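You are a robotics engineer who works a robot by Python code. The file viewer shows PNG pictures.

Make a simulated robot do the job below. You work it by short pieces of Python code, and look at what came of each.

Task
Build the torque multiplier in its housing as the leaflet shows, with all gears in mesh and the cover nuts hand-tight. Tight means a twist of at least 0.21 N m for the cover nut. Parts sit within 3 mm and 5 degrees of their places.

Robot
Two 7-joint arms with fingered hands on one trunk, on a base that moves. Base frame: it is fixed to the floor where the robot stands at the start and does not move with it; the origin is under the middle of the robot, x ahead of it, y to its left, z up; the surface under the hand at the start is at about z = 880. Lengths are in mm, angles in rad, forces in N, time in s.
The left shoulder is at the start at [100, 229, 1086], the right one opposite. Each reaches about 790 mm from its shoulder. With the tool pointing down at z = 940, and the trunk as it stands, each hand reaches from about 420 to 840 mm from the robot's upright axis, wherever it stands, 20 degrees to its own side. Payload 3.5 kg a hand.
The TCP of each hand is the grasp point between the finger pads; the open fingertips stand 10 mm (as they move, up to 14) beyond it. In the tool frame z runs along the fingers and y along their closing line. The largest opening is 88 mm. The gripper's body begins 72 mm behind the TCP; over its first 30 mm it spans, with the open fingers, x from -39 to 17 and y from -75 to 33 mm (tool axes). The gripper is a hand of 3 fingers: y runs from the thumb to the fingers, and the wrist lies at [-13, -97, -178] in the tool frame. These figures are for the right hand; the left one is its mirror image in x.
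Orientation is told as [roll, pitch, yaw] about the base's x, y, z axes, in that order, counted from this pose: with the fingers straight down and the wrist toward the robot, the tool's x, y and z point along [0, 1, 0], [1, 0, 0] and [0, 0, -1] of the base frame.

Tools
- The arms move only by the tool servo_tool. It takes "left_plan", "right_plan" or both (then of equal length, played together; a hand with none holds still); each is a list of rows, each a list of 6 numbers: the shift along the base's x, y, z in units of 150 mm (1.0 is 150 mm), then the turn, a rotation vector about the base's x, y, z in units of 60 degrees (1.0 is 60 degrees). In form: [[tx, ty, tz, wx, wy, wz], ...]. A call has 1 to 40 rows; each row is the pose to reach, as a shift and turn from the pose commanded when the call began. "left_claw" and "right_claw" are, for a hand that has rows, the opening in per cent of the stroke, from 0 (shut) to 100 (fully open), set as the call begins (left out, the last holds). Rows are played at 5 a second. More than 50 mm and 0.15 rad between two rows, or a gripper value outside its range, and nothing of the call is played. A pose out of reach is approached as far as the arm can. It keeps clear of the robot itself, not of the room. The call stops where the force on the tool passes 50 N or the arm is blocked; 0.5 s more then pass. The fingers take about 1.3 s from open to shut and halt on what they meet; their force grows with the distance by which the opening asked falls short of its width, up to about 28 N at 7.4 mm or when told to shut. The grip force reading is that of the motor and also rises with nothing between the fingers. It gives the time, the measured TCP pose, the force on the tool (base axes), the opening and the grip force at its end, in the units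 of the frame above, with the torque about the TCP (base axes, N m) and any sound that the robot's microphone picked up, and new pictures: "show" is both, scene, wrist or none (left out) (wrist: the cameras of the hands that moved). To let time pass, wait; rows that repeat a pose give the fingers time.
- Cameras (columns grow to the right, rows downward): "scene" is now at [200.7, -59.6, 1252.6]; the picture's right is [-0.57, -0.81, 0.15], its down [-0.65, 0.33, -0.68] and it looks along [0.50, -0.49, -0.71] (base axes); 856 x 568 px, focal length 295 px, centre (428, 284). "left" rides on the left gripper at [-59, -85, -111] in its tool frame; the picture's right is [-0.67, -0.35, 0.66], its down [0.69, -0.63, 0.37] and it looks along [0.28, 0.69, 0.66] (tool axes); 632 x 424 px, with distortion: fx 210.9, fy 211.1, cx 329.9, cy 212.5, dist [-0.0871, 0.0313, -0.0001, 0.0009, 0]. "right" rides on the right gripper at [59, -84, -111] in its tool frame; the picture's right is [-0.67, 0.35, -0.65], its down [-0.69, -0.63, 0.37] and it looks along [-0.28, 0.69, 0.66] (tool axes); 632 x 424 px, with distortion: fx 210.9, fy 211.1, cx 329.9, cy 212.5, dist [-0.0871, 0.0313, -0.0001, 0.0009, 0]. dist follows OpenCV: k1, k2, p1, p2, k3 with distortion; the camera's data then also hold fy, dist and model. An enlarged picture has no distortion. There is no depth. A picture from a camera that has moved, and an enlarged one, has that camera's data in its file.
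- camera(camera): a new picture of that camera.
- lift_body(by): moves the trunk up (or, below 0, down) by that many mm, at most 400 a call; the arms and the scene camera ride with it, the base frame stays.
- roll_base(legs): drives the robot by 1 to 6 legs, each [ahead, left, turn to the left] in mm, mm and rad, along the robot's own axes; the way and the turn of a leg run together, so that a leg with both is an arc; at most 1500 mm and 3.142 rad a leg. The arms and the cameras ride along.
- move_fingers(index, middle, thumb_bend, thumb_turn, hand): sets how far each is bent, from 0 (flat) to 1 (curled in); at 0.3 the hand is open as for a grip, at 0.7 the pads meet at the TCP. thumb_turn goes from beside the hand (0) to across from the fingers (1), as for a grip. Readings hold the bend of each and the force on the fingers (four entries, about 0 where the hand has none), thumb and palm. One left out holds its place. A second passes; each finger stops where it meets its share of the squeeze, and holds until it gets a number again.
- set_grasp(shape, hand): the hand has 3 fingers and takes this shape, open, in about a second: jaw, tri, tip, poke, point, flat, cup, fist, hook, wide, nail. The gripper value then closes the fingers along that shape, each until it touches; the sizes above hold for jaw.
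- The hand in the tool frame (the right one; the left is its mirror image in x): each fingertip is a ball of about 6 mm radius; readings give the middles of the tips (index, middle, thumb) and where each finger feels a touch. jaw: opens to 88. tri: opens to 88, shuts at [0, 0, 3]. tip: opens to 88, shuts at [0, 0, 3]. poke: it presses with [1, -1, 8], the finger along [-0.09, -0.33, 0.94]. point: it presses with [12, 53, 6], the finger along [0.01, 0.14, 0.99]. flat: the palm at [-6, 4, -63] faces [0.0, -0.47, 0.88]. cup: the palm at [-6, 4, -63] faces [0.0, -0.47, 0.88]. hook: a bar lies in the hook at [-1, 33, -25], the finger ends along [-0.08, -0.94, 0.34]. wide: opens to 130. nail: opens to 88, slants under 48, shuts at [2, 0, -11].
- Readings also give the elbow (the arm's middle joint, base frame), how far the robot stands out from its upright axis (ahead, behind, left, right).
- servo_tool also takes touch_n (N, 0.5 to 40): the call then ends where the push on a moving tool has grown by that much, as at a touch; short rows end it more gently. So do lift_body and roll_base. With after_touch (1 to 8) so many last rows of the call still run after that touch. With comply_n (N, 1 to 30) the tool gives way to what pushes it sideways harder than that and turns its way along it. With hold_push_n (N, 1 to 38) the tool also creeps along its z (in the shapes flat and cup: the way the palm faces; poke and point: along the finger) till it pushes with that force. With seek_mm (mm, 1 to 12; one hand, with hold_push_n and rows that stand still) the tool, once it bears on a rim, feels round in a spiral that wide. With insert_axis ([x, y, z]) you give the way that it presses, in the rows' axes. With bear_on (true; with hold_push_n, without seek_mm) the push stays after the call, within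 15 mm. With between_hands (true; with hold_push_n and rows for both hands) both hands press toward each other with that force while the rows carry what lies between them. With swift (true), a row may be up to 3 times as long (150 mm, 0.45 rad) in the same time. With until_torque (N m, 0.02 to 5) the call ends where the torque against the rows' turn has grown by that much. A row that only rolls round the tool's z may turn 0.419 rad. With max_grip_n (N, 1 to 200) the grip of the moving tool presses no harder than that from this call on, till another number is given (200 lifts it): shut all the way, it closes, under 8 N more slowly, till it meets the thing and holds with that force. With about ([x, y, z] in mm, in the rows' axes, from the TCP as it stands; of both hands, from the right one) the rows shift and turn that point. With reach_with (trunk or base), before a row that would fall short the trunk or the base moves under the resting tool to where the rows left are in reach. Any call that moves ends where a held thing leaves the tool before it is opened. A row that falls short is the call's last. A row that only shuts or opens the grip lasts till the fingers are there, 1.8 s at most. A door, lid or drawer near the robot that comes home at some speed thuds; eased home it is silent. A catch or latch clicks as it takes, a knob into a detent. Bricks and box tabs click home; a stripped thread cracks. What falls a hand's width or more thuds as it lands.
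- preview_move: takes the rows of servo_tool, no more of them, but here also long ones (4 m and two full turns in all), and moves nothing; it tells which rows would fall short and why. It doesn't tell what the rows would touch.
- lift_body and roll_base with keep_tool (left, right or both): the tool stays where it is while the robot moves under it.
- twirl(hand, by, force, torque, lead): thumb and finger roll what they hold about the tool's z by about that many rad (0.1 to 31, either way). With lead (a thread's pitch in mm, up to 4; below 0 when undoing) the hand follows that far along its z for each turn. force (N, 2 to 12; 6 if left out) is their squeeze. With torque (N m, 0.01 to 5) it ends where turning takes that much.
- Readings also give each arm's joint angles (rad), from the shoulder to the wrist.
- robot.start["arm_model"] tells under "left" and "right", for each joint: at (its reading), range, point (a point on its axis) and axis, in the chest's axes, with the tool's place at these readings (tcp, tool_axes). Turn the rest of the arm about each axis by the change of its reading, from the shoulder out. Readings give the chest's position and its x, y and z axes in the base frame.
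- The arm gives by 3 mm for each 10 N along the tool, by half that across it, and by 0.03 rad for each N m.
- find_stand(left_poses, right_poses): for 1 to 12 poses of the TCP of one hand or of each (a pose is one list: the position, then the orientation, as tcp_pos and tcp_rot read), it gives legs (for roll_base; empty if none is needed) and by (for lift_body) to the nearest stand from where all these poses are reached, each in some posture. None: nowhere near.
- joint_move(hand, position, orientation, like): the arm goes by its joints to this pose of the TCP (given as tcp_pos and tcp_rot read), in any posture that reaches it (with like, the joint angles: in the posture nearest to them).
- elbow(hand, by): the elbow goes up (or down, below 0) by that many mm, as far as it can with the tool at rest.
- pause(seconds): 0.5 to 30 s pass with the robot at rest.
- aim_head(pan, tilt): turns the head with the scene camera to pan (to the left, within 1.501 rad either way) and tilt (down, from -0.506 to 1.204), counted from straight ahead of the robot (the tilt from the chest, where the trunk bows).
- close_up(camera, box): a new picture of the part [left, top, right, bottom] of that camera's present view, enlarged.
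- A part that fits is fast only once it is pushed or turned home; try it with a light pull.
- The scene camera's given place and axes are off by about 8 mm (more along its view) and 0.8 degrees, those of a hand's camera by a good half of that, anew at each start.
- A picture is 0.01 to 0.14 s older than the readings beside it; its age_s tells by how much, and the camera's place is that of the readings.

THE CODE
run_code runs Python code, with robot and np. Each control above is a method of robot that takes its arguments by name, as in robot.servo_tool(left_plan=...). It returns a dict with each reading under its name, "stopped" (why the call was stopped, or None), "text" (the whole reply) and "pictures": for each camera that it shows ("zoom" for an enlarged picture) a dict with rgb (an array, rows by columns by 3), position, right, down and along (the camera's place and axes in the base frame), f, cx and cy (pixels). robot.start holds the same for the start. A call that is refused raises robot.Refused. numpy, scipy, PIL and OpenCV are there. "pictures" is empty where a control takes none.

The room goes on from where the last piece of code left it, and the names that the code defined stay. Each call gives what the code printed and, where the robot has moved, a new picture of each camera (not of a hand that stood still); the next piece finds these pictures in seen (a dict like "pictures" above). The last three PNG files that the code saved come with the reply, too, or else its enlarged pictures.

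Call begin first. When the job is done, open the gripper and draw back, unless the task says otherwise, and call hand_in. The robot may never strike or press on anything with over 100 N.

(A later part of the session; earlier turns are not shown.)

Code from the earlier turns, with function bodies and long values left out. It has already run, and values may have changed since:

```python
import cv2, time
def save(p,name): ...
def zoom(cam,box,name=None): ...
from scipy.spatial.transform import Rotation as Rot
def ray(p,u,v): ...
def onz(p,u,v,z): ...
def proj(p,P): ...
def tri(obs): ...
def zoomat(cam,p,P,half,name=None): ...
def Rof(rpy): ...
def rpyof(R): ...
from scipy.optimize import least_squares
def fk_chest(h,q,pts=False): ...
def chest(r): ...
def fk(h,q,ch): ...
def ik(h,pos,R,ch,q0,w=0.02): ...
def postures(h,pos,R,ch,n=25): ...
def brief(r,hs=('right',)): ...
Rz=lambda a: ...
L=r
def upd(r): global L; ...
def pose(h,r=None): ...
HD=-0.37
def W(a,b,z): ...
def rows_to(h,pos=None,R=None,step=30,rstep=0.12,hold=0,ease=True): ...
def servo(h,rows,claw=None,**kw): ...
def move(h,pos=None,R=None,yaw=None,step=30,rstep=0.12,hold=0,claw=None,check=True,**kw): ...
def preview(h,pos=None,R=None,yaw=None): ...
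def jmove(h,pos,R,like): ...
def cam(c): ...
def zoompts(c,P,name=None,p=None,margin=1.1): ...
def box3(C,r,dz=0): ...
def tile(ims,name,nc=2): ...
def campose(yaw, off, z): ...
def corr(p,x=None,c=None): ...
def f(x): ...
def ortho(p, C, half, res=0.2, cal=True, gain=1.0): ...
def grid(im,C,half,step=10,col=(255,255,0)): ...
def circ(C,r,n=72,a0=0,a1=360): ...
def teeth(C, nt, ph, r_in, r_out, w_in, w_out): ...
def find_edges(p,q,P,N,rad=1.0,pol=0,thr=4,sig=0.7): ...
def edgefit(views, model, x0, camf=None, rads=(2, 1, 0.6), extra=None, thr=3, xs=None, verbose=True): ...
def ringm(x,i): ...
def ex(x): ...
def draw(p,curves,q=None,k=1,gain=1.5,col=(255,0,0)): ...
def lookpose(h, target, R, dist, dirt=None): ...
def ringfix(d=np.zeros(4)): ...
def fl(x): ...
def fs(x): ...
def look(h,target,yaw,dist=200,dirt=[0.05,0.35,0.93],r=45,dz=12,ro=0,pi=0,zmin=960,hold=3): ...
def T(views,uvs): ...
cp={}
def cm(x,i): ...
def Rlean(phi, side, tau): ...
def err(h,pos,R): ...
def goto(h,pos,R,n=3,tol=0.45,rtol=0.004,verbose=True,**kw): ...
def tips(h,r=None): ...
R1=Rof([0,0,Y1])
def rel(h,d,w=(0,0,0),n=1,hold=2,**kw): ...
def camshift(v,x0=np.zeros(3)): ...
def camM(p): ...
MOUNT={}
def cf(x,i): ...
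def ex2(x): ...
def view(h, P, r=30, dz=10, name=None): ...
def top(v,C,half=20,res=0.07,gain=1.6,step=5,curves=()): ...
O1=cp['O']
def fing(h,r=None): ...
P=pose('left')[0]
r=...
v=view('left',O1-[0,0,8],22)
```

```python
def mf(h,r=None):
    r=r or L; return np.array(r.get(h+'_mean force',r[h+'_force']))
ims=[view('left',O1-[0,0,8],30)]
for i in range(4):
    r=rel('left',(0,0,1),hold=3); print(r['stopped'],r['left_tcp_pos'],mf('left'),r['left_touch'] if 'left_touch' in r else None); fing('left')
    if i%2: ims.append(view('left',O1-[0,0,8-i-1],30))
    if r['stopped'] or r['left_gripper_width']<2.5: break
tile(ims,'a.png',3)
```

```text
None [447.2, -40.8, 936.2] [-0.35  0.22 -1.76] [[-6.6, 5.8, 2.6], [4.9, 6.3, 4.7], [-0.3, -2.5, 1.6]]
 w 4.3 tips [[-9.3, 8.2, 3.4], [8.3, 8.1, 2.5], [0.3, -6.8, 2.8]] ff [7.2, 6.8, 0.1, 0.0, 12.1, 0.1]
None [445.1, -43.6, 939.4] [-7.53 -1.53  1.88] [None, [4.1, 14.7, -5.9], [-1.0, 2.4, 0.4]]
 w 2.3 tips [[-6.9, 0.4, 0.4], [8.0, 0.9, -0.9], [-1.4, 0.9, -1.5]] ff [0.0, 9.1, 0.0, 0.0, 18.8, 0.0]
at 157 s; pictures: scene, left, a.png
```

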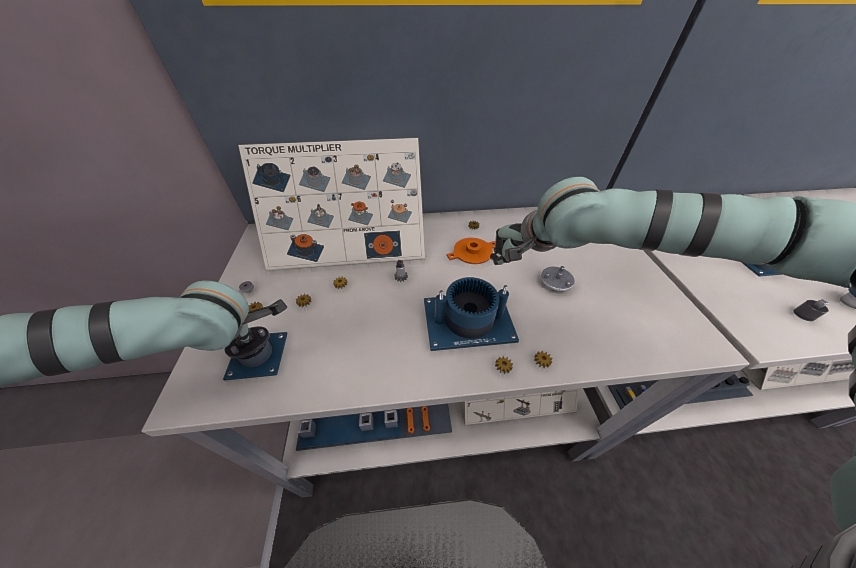

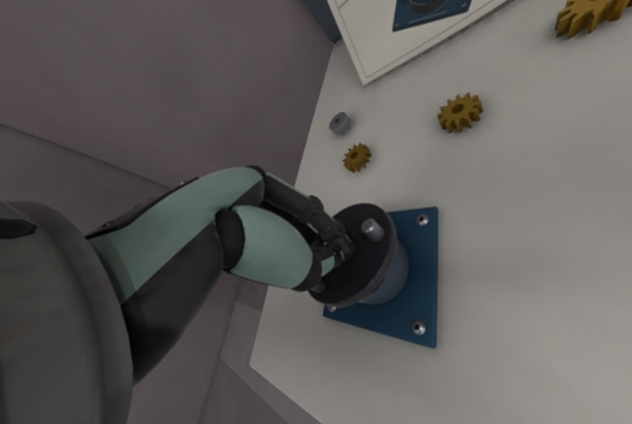

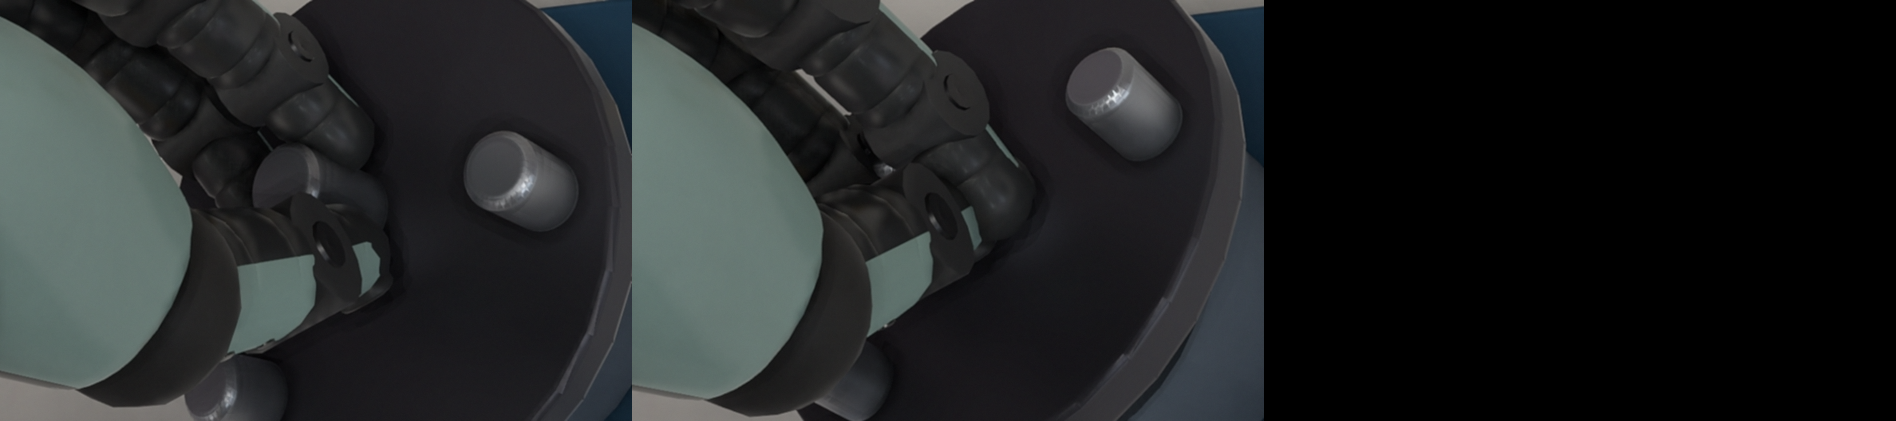

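```python
r=rel('left',(0,0,-1),hold=1)
r=servo('left',[[0]*6]*4,claw=12); brief(r,('left',)); fing('left')
r=servo('left',[[0]*6]*4,claw=28); brief(r,('left',)); fing('left')
r=rel('left',(0,0,40),n=5)
upd(robot.set_grasp(shape='tip',hand='left')); r=servo('left',[[0]*6]*5,claw=26); fing('left')
r=move('left',[448.5,-41.0,952],R1,hold=3)
v=view('left',O1,35); print(pose('left')[0])
tile([top(v,O1,12,0.04,step=2,curves=[circ(O1,5,24)]),draw(v,[circ(cp[n],4 if n!='O' else 5,24) for n in cp]+[tips('left')],None,1.4)],'a.png')
```

```text
t=160 stopped=None 
 left pos [439.7, -45.4, 943.8] rot [-0.003, -0.002, 0.342] F [-13.7, -1.1, 9.3] M [0.01, 0.06, 0.07] w 11.6 gf 5.3 left joints allow a turn about the tool's z of: [1.222, -0.349]
 w 11.6 tips [[-7.3, 4.4, 1.0], [8.2, 8.8, 1.8], [-2.2, -9.9, 0.4]] ff [15.3, 15.0, 0.1, 0.0, 5.6, 0.1]
t=163 stopped=None 
 left pos [436.1, -47.4, 950.6] rot [-0.005, -0.009, 0.342] F [-18.1, -3.3, 15.5] M [0.12, -0.24, 0.08] w 27.3 gf 4.9 left joints allow a turn about the tool's z of: [1.222, -0.349]
 w 27.3 tips [[-6.9, 18.9, 3.5], [7.4, 21.5, 3.6], [-0.4, -19.9, 3.1]] ff [20.2, 15.4, 0.0, 0.1, 0.7, 0.0]
 w 23.8 tips [[-0.5, 16.9, 3.3], [7.9, -2.7, -39.7], [0.0, -18.9, 1.5]] ff [0.1, 0.0, 0.1, 0.1, 0.1, 0.0]
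[450.  -41.9 951.8]
at 169 s; pictures: scene, left, a.png
```

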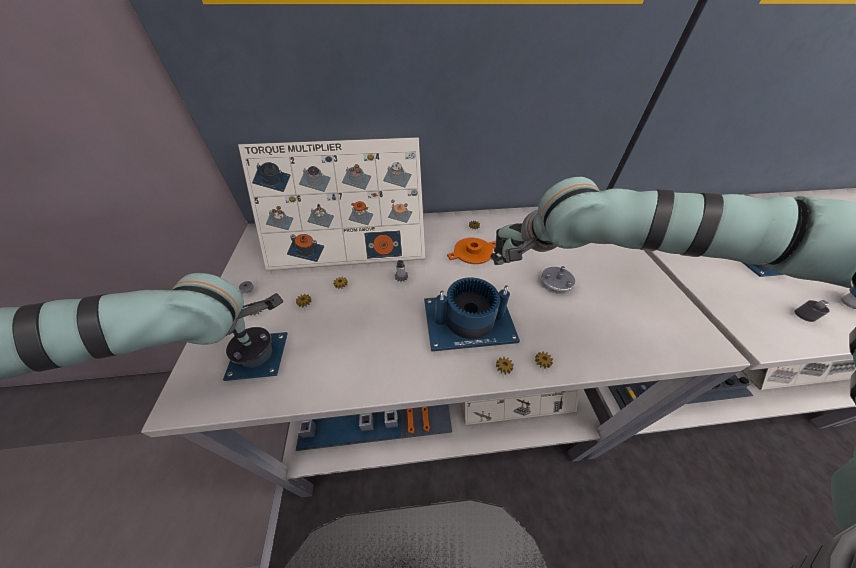

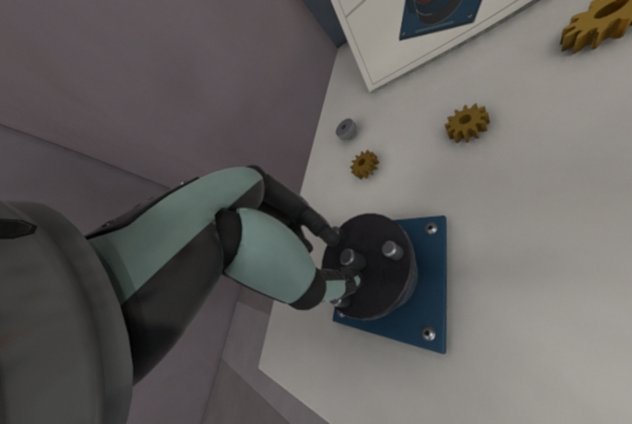

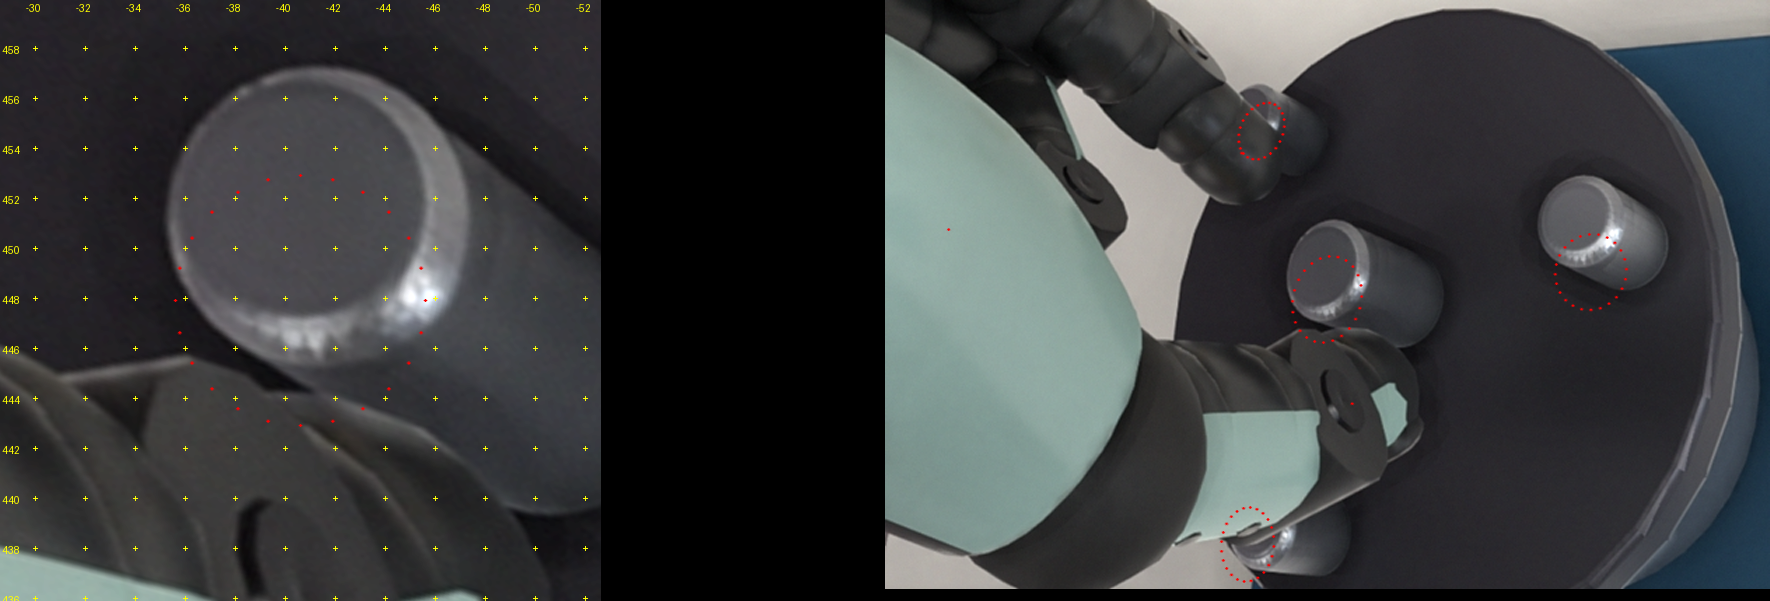

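```python
R1=Rof([0,0,np.radians(-6.4)])
r=move('left',[449.5,-40.2,956],R1,hold=3)
v=view('left',O1,35); print(pose('left')[0]); sv=view('scene',O1,35)
# pin top circles
def pinfit(v,C,r,rad=(2.5,1.2,0.6)):
    x=edgefit([v],lambda x,i:[(*circ([x[0],x[1],C[2]],r,36),0)],C[:2],rads=rad,thr=2,verbose=False); return np.r_[x,C[2]]
tile([top(v,O1,12,0.04,step=2,curves=[circ(O1,5,24)]),top(v,O1-[0,0,5.5],40,0.133,step=10)],'a.png')
```

```text
[450.3 -39.4 955.9]
at 170 s; pictures: scene, left, a.png
```

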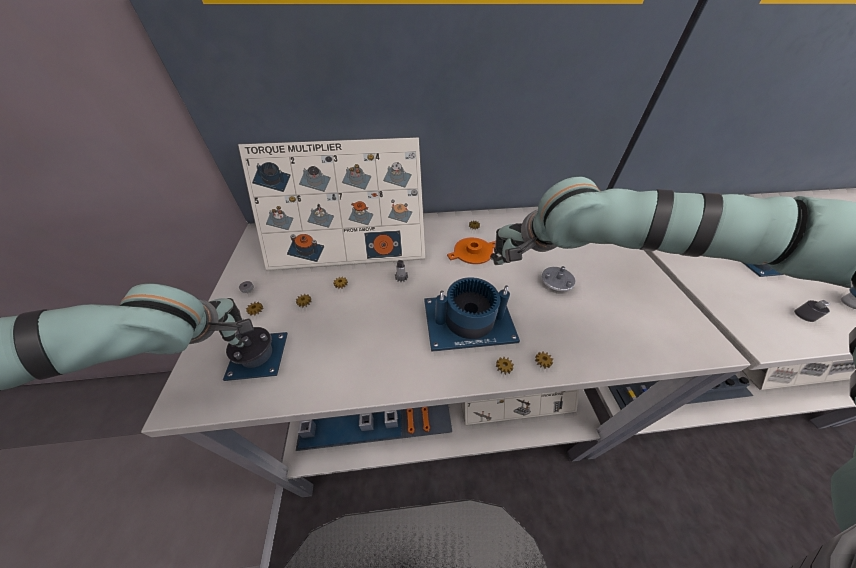

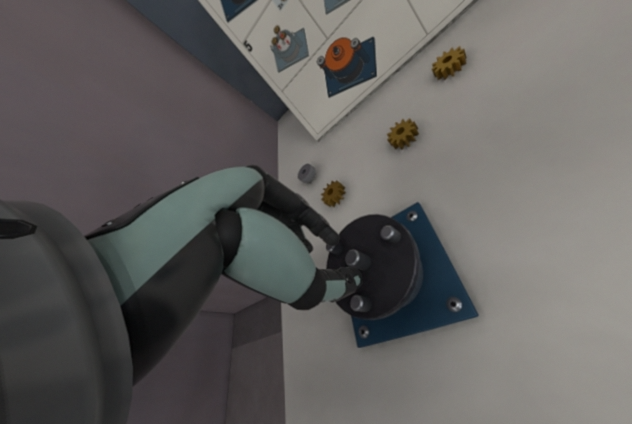

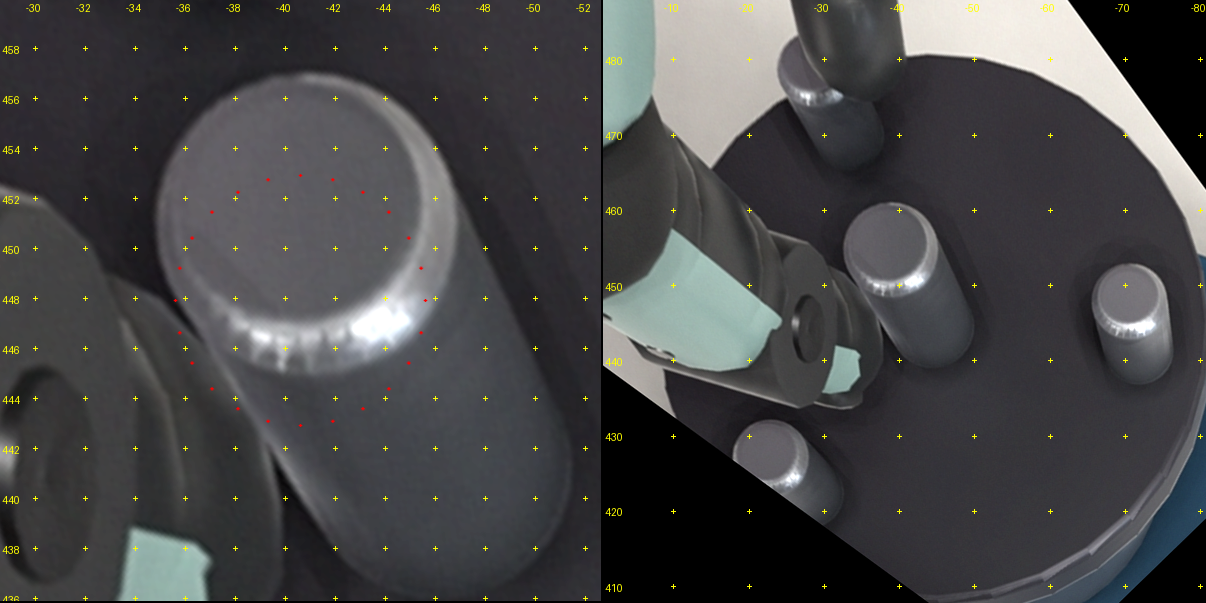

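```python
r=rel('left',(1.0,-1.3,0)); r=rel('left',(0,0,-24),n=12,touch_n=2.0); brief(r,('left',))
r=rel('left',(0,0,1.2)); 
r=servo('left',[[0]*6]*7,claw=0,max_grip_n=14); brief(r,('left',)); fing('left'); print(r.get('left_touch'))
ims=[view('left',O1-[0,0,8],30)]
for i,dz in enumerate((1,1,2,2)):
    r=rel('left',(0,0,dz),hold=3); print(r['stopped'],r['left_tcp_pos'],mf('left'),r.get('left_touch')); fing('left')
    if r['stopped'] or r['left_gripper_width']<4 or np.linalg.norm(mf('left')[:2])>4: break
ims.append(view('left',O1-[0,0,2],30))
tile(ims,'a.png',2)
```

```text
t=174 stopped=stopped in row 13 (left hand): the force on the tool changed by as much as was asked; the commanded pose now lies on the row's line, as far along as the tool got 
 left pos [451.1, -40.2, 933.6] rot [0.003, -0.004, -0.106] F [-0.1, 0.2, 0.1] M [-0.03, -0.01, -0.01] w 24.3 gf 0.0 left joints allow a turn about the tool's z of: [0.698, -0.698] stopped in row 13 (left hand): the force on the tool changed by as much as was asked; the commanded pose now lies on the row's line, as far along as the tool got
t=177 stopped=None 
 left pos [450.6, -41.2, 934.2] rot [0.003, -0.004, -0.106] F [0.2, -0.2, -0.8] M [0.0, 0.0, -0.02] w 10.4 gf 13.6 left joints allow a turn about the tool's z of: [0.698, -0.698]
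 w 10.4 tips [[-1.9, 8.8, 2.5], [6.2, -3.1, -47.9], [-0.1, -9.9, 3.1]] ff [11.3, 0.1, 0.1, 0.0, 11.1, 0.0]
[[0.0, 5.6, 2.9], None, [-1.2, -6.0, 2.2]]
None [450.8, -40.9, 934.6] [-0.15  0.01 -2.14] [[-0.1, 6.7, 2.8], None, [-0.6, -5.7, 1.8]]
 w 10.3 tips [[-1.9, 8.8, 2.5], [7.0, -2.3, -49.8], [-0.1, -9.9, 3.1]] ff [10.8, 0.1, 0.0, 0.0, 11.2, 0.0]
None [450.6, -40.6, 933.3] [-0.7  -0.4  -2.39] [[-0.7, 5.7, 3.7], None, [-0.6, -6.0, 1.8]]
 w 10.3 tips [[-1.9, 8.8, 2.5], [7.0, -2.3, -49.8], [-0.1, -9.9, 3.1]] ff [10.8, 0.0, 0.0, 0.1, 11.3, 0.0]
None [451.1, -40.1, 937.0] [-0.39 -0.18 -4.31] [[-0.5, 5.9, 2.5], None, [-1.3, -5.5, 1.9]]
 w 10.0 tips [[-1.9, 8.8, 2.5], [7.0, -2.3, -49.8], [-0.1, -9.9, 3.1]] ff [10.5, 0.0, 0.0, 0.1, 10.8, 0.1]
None [451.1, -40.5, 939.5] [-0.11 -0.02 -4.15] [[-0.4, 6.0, 3.1], None, [-1.2, -6.1, 1.8]]
 w 10.0 tips [[-1.9, 8.8, 2.5], [7.0, -2.3, -49.8], [-0.1, -9.9, 3.1]] ff [10.6, 0.1, 0.0, 0.1, 10.6, 0.0]
at 181 s; pictures: scene, left, a.png
```

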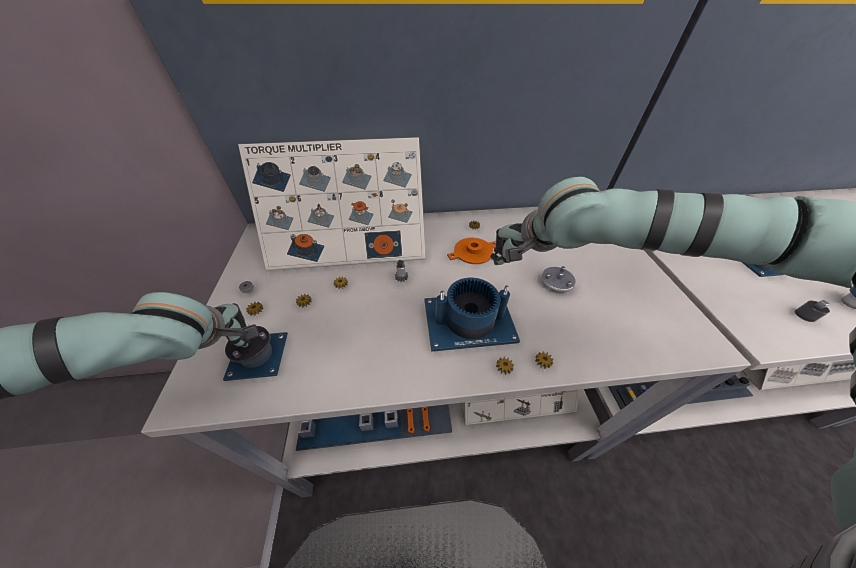

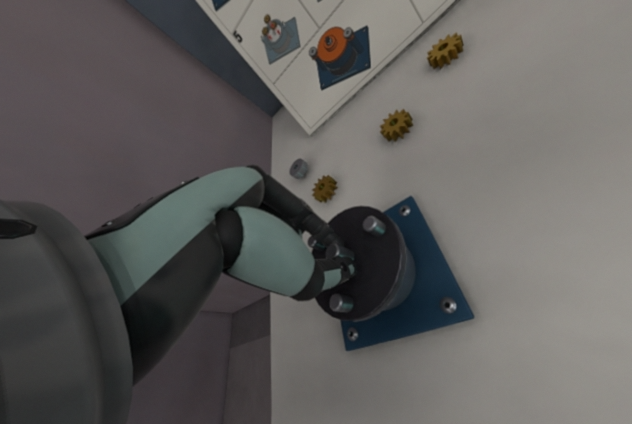

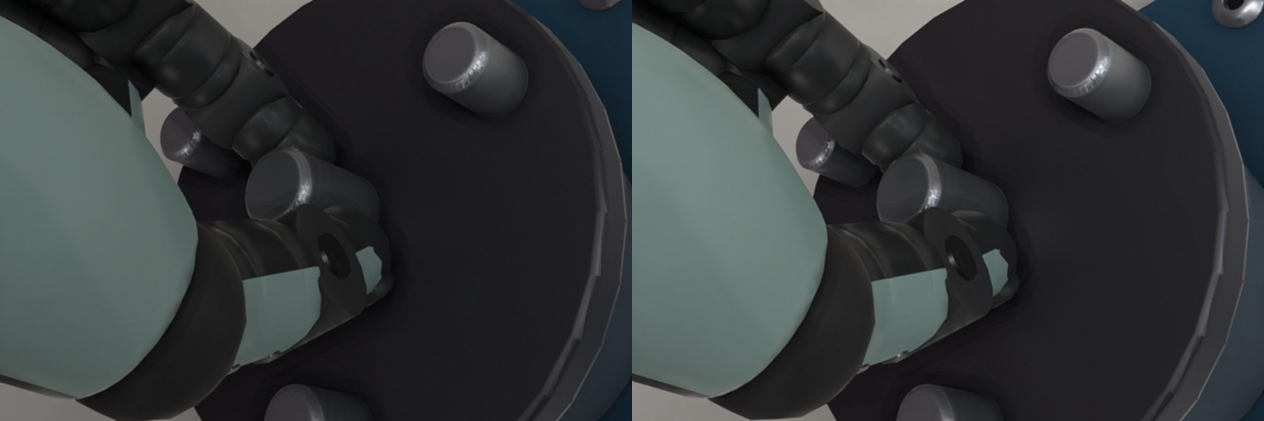

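```python
def handview(h,Pt=(0,0,8),r=30,dz=10):
    p,R=pose(h); return view(h,p+R@np.array(Pt,float),r,dz)
def fixedbox(h,box): 
    z=zoom(h,box); z['cam']=h; z['r']=L; p,R=pose(h); z['pos_raw']=z['position']; z['position']=p+R@MOUNT[h][0]; M=R@MOUNT[h][1]; z['right'],z['down'],z['along']=M.T; return z
BL_=[270,195,430,302]
a=fixedbox('left',BL_); r=upd(robot.pause(seconds=6)); b=fixedbox('left',BL_); fing('left'); print(mf('left'))
def flow(a,b,pts):
    g0=cv2.cvtColor(a['rgb'],cv2.COLOR_RGB2GRAY);g1=cv2.cvtColor(b['rgb'],cv2.COLOR_RGB2GRAY)
    p=np.array(pts,np.float32)[:,None]; p1,st,e=cv2.calcOpticalFlowPyrLK(g0,g1,p,None,winSize=(41,41),maxLevel=3); return (p1-p)[:,0]
print(flow(a,b,[(410,120),(265,225)]))
tile([a,b],'a.png')
```

```text
w 9.0 tips [[-1.9, 8.8, 2.5], [7.0, -2.3, -49.8], [-0.1, -10.2, 2.1]] ff [10.8, 0.0, 0.0, 0.0, 11.4, 0.0]
[-0.48  0.12 -4.07]
[[-0.47 -6.3 ]
 [ 2.89 -4.18]]
at 187 s; pictures: scene, a.png
```

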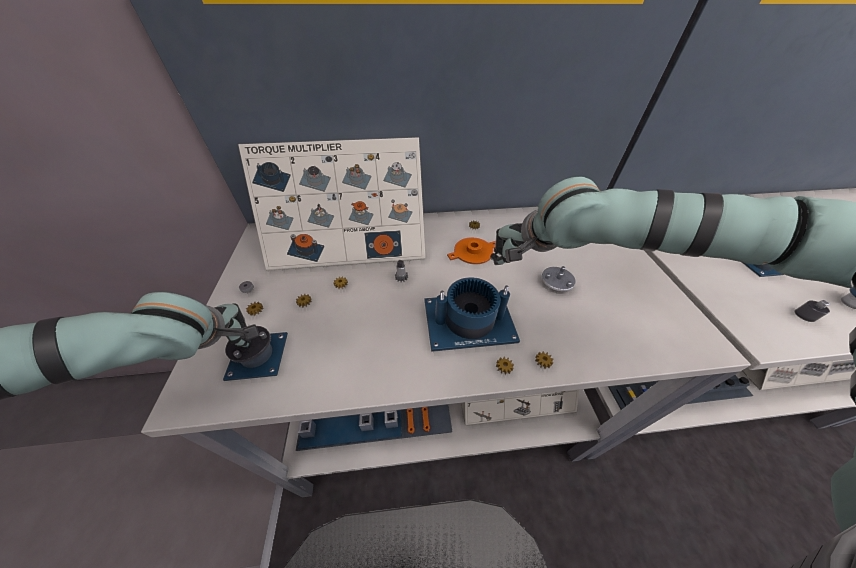

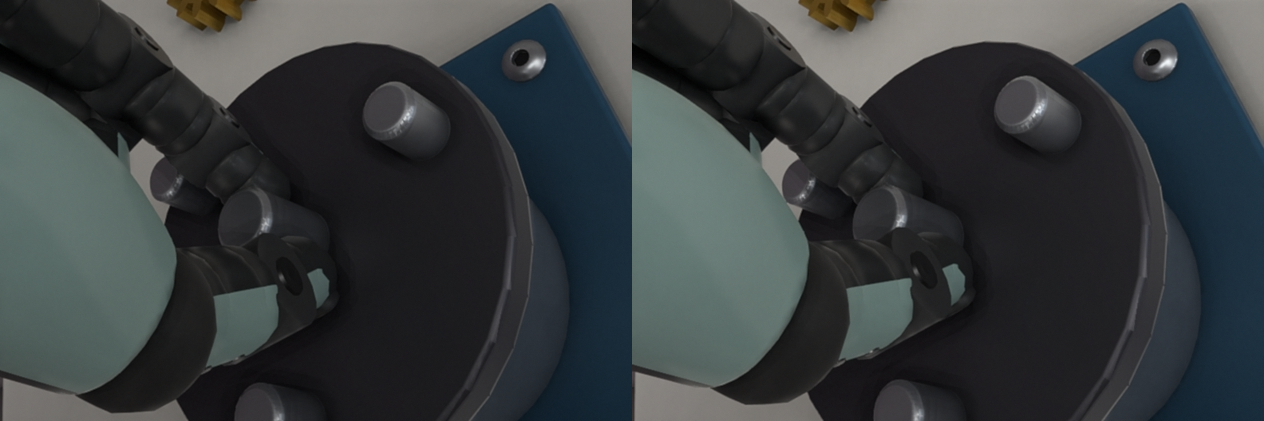

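```python
c=fixedbox('left',BL_)
r=rel('left',(0,0,-5),n=3,hold=2); print(r['left_tcp_pos'],mf('left')); fing('left'); print(r.get('left_touch'))
r=servo('left',[[0]*6]*4,claw=24); brief(r,('left',)); fing('left')
d=fixedbox('left',BL_)
crop=lambda v:cv2.resize(np.clip(v['rgb'][60:420,130:470]*2.2,0,255).astype(np.uint8),None,fx=1.7,fy=1.7,interpolation=cv2.INTER_CUBIC)
tile([crop(a),crop(b),crop(d)],'a.png',3)
print(flow(a,b,[(395,112),(245,215),(165,180),(262,402),(289,275),(230,118),(330,285),(235,160),(150,40)]))
```

```text
[449.2, -40.2, 936.3] [-0.45  0.13 -3.63]
 w 10.1 tips [[-2.6, 8.6, 2.9], [7.0, -2.3, -49.8], [-0.1, -10.2, 2.1]] ff [11.4, 0.1, 0.0, 0.1, 11.2, 0.1]
[[-1.2, 6.2, 3.0], None, [-1.0, -5.6, 1.9]]
t=190 stopped=None 
 left pos [450.2, -39.8, 935.8] rot [0.003, -0.004, -0.106] F [0.5, 0.3, -0.6] M [0.0, 0.0, 0.01] w 22.8 gf 0.0 left joints allow a turn about the tool's z of: [0.698, -0.698]
 w 22.8 tips [[0.3, 17.2, 2.3], [6.6, -3.8, -40.0], [-0.1, -17.5, 2.0]] ff [0.0, 0.1, 0.0, 0.0, 0.0, 0.0]
[[-0.53 -6.43]
 [ 2.38 -3.87]
 [ 0.51  3.01]
 [ 7.37 -4.43]
 [ 2.39 -6.46]
 [ 1.09  0.14]
 [ 3.63 -4.68]
 [ 0.59 -0.93]
 [ 0.35 -0.37]]
at 190 s; pictures: scene, left, a.png
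```

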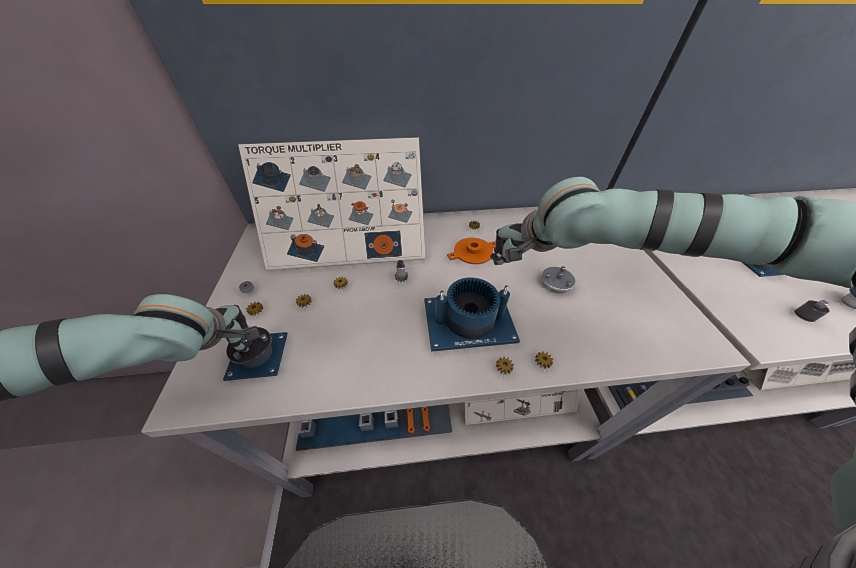

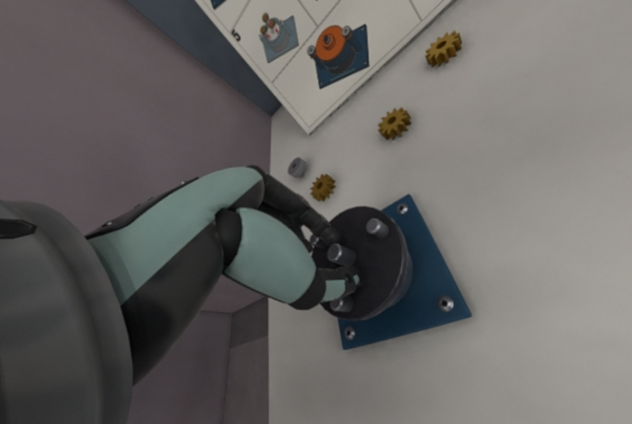

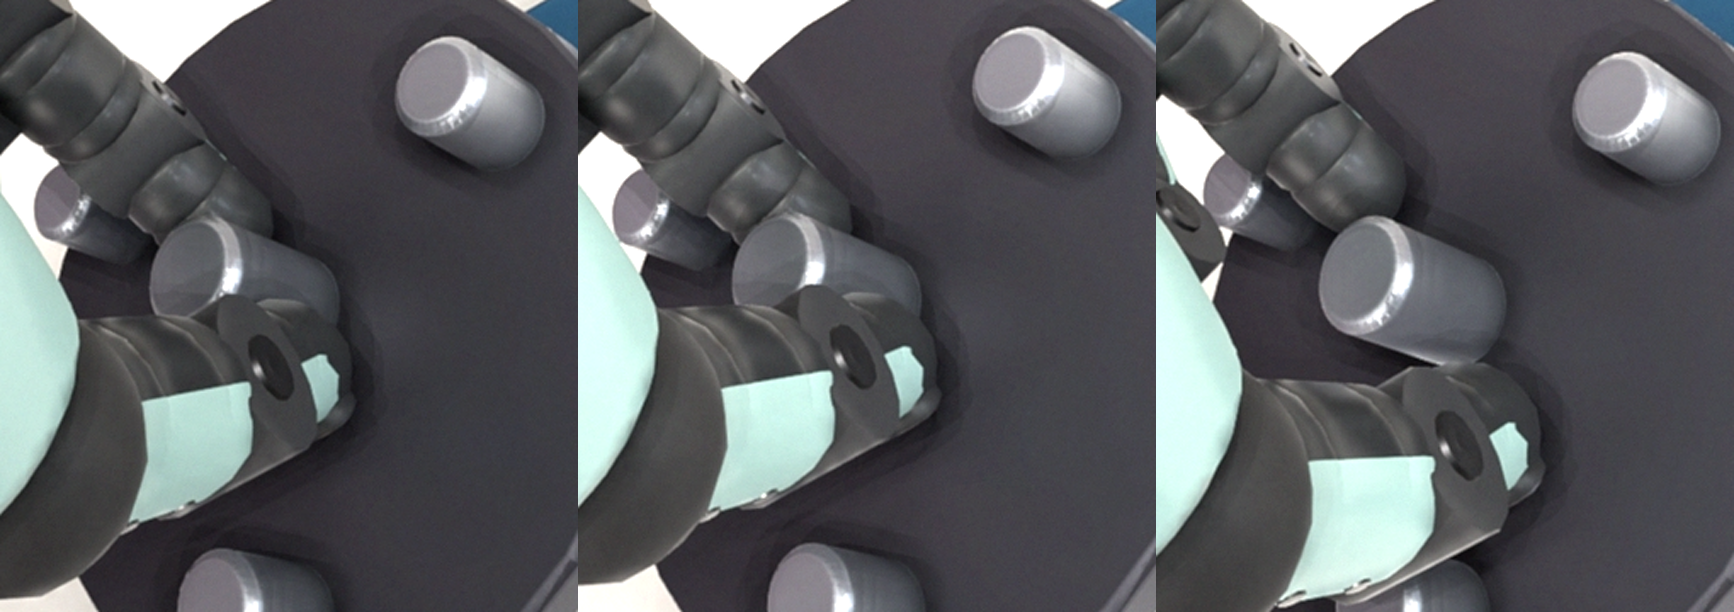

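```python
r=rel('left',(0,0,-1.5))
r=servo('left',[[0]*6]*7,claw=0,max_grip_n=14); brief(r,('left',)); fing('left'); print(r.get('left_touch'))
r=rel('left',(0,0,6),n=3,hold=3); print(r['left_tcp_pos'],mf('left'))
pts=[(395,112),(245,215),(165,180),(262,402),(289,275),(230,118)]
a=fixedbox('left',BL_); ims=[a]
for i in range(7):
    r=upd(robot.pause(seconds=3)); b=fixedbox('left',BL_); fl_=flow(a,b,pts); print(r['clock'],r['left_gripper_width'],mf('left'),fl_.ravel().round(1))
    if np.abs(fl_[1]).max()>12: break
r=rel('left',(0,0,-5),n=3,hold=2); print(r['left_tcp_pos'],mf('left')); fing('left')
tile([crop(a),crop(b)],'a.png',2)
```

```text
t=194 stopped=None 
 left pos [449.8, -40.5, 935.0] rot [0.003, -0.006, -0.104] F [0.9, 2.0, 1.8] M [0.01, -0.04, 0.02] w 5.0 gf 13.9 left joints allow a turn about the tool's z of: [0.698, -0.698]
 w 5.0 tips [[-0.7, 8.1, 4.2], [7.3, -1.2, -49.2], [-0.1, -11.2, 1.7]] ff [14.8, 0.0, 0.1, 0.1, 13.2, 0.1]
[[-0.9, 4.1, 4.2], None, [-0.9, -7.7, 1.5]]
[451.2, -41.7, 939.6] [ 0.03 -0.18 -4.46]
198.0 4.8 [ 0.07  0.01 -4.19] [ -7.5 -11.   -1.3  -1.4  -5.2  12.6   7.9  -2.4  -0.9  -1.9  -0.4   5. ]
201.0 4.8 [-0.03 -0.01 -4.08] [ -7.5 -10.3  -1.5  -1.   -4.8  12.    7.1  -2.2  -1.2  -1.6  -0.4   4.9]
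204.0 4.8 [ 0.03  0.04 -4.3 ] [-8.  -9.8 -1.7 -0.8 -4.6 11.9  6.9 -2.5 -1.1 -1.6 -0.5  5.2]
207.0 4.9 [ 0.11  0.   -4.23] [  1.3  10.4  -5.2   0.5   0.6  -5.  -21.1   1.3  -8.7   5.    1.2   4.9]
210.0 4.4 [-0.14 -0.19 -4.25] [ -7.9 -11.1  -2.5  -3.8  -3.4   9.3   1.8  -5.5  -2.2  -3.9   0.3   6.2]
213.0 4.3 [-0.01  0.19 -4.29] [-5.  -5.1 -2.2 -1.1 -2.6  7.4 -0.6 -1.8 -2.9 -1.6  0.6  5.8]
216.0 4.3 [ 0.   -0.11 -4.07] [-5.1 -5.  -2.2 -1.  -2.5  7.4 -0.6 -2.  -2.8 -1.6  0.5  5.9]
[450.1, -42.1, 934.9] [ 0.12  0.18 -2.42]
 w 4.4 tips [[-0.9, 7.3, 3.8], [7.3, -1.2, -49.2], [-0.4, -10.7, 1.8]] ff [13.5, 0.1, 0.0, 0.0, 13.8, 0.1]
at 217 s; pictures: scene, left, a.png
```

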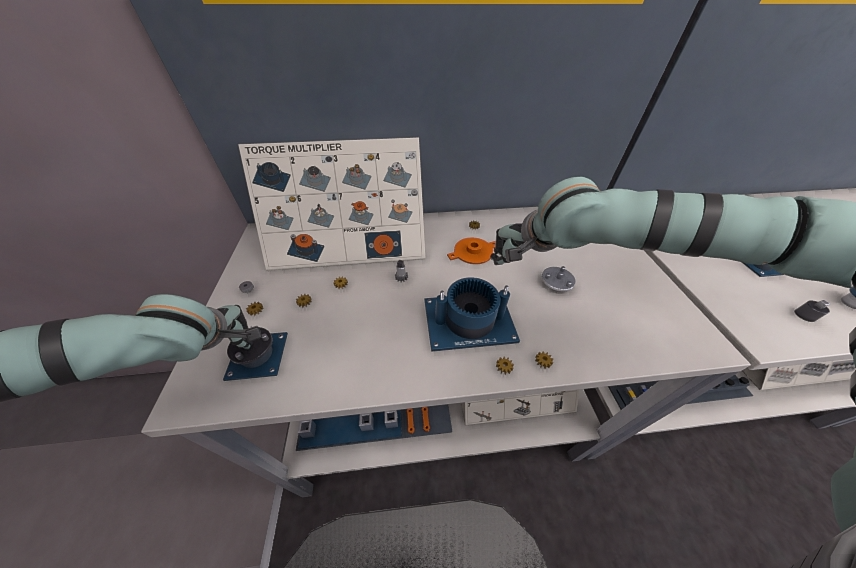

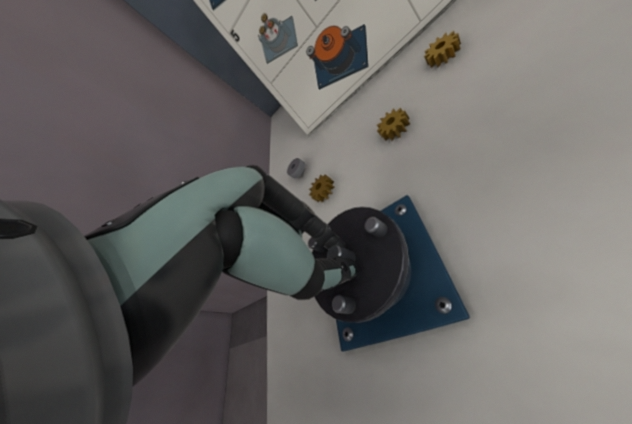

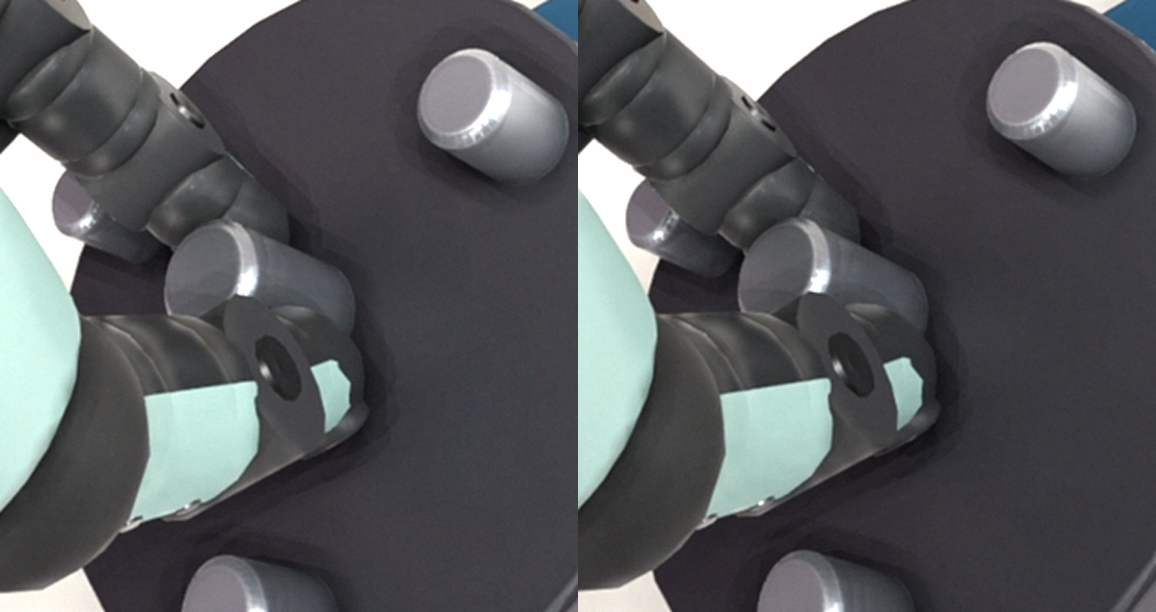

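```python
r=move('right',[215,-650,1080],yaw=HD+0.9)
r=rel('left',(0,0,36),n=12,hold=2); brief(r,('left',)); fing('left')
assert r['left_gripper_width']>3 and not r['stopped']
P=pose('left')[0]
tile([fixedbox('left',BL_),view('scene',P-[0,0,30],50,30)],'a.png')
```

```text
t=222 stopped=None 
 left pos [451.2, -41.7, 971.3] rot [0.004, -0.004, -0.104] F [0.9, 0.2, -4.2] M [0.01, -0.06, 0.01] w 4.3 gf 14.1 left joints allow a turn about the tool's z of: [0.698, -0.873]
 w 4.3 tips [[-1.2, 9.1, 2.9], [7.3, -1.2, -49.2], [-3.0, -10.5, 2.1]] ff [13.9, 0.0, 0.0, 0.0, 13.4, 0.0]
at 222 s; pictures: scene, right, left, a.png
```

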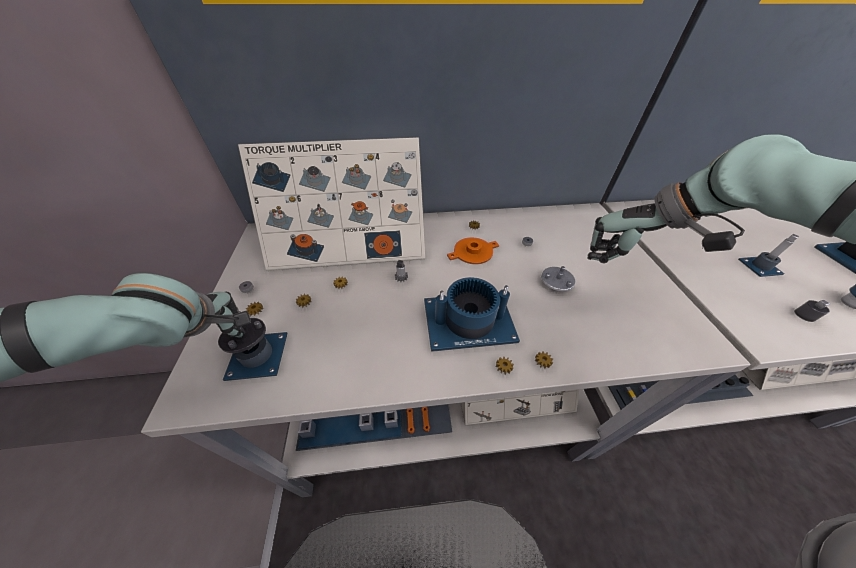

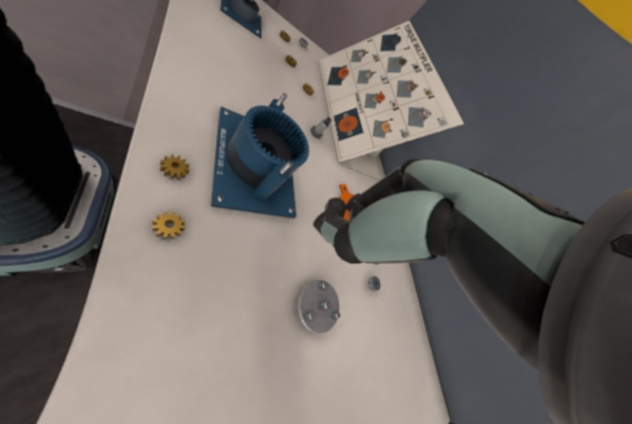

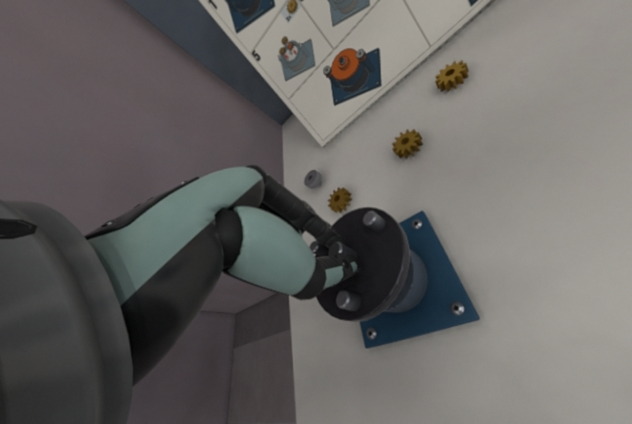

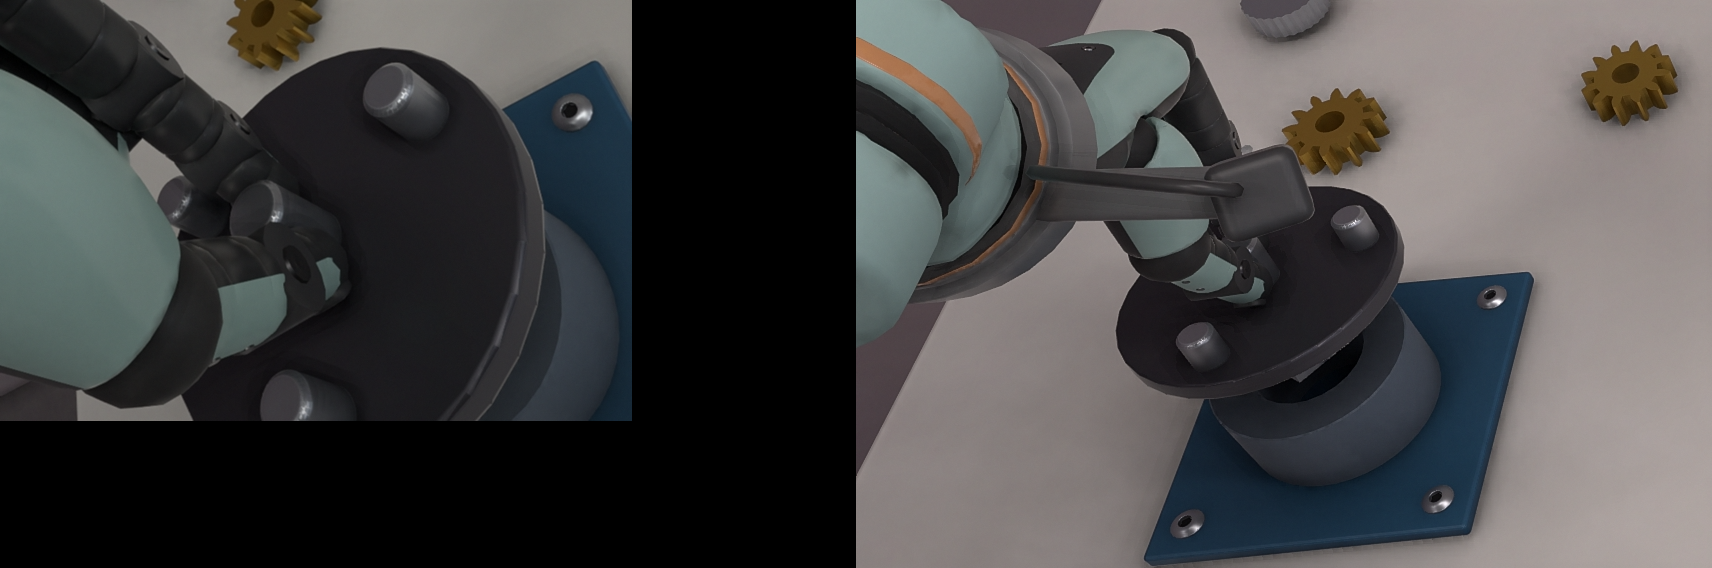

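```python
def carpts(): 
    d={'O':np.array([0,0,17.])}
    for n,a in zip('ACB',(0,120,240)): d[n]=np.array([30*np.cos(np.radians(a)),30*np.sin(np.radians(a)),11.5])
    return d
CP=carpts()
def carpose(obs,x0):
    # x: position of disc top centre, tilt (2), yaw
    def Rx(x): return Rot.from_rotvec([x[3],x[4],0]).as_matrix()@Rz(x[5])
    f=lambda x: np.concatenate([(proj(corr(v),x[:3]+Rx(x)@CP[n])[0]-uv)*w for v,n,uv,w in obs])
    s=least_squares(f,x0,x_scale=[1,1,1,.02,.02,.02]); print('pos',s.x[:3],'tilt',np.degrees(s.x[3:5]),'yaw',np.degrees(s.x[5]).round(1),'res',s.fun.round(1)); return s.x,Rx(s.x)
v=fixedbox('left',BL_); 
x,Rc=carpose([(v,'O',(252,213),1),(v,'B',(385,88),1),(v,'C',(284,392),1),(v,'A',(173,201),0.4)],[451,-41,961,0,0,0.4])
print(pose('left')[0])
save(draw(v,[x[:3]+circ([0,0,0],40)[0]@Rc.T]+[x[:3]+circ(CP[n],4 if n!='O' else 5,20)[0]@Rc.T for n in CP],None,2,2),'a.png')
```

```text
pos [452.   -42.16 956.92] tilt [2.31 8.21] yaw 36.0 res [ 1.2 -3.9 -1.5  1.5  0.1  1.8  0.6  1. ]
[451.2 -41.7 971.3]
at 222 s; pictures: a.png
```

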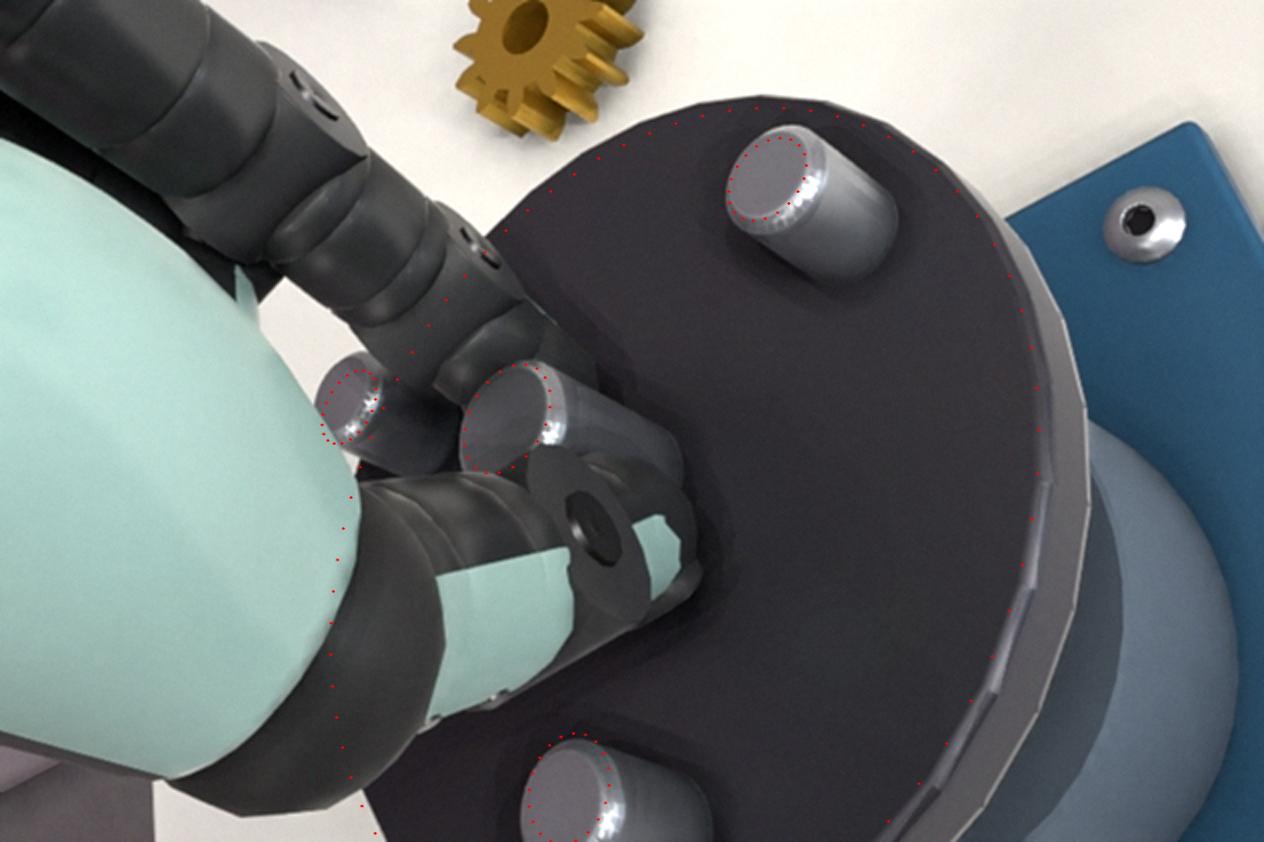

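```python
r=rel('left',(0,0,10),np.radians([-1.5,-8.3,0]),n=4,hold=3); brief(r,('left',)); fing('left')
v=fixedbox('left',BL_); P=pose('left')[0]; sv=view('scene',P-[0,0,30],50,30)
def carc(x,Rc): return [x[:3]+circ([0,0,0],40)[0]@Rc.T]+[x[:3]+circ(CP[n],4 if n!='O' else 5,20)[0]@Rc.T for n in CP]
xx=np.r_[P+[1,0,-12],0,0,np.radians(36)]
tile([draw(v,carc(xx,Rz(xx[5])),None,1,2),draw(sv,carc(xx,Rz(xx[5])),None,1,2)],'a.png')
```

```text
t=223 stopped=None 
 left pos [450.0, -43.0, 979.4] rot [-0.009, -0.149, -0.105] F [0.5, 0.3, -4.2] M [-0.05, 0.02, -0.04] w 3.8 gf 13.9 left joints allow a turn about the tool's z of: [0.873, -0.698]
 w 3.8 tips [[-1.0, 8.3, 3.8], [7.3, -1.2, -49.2], [0.5, -9.3, 1.9]] ff [13.1, 0.1, 0.0, 0.0, 13.2, 0.0]
at 223 s; pictures: scene, left, a.png
```

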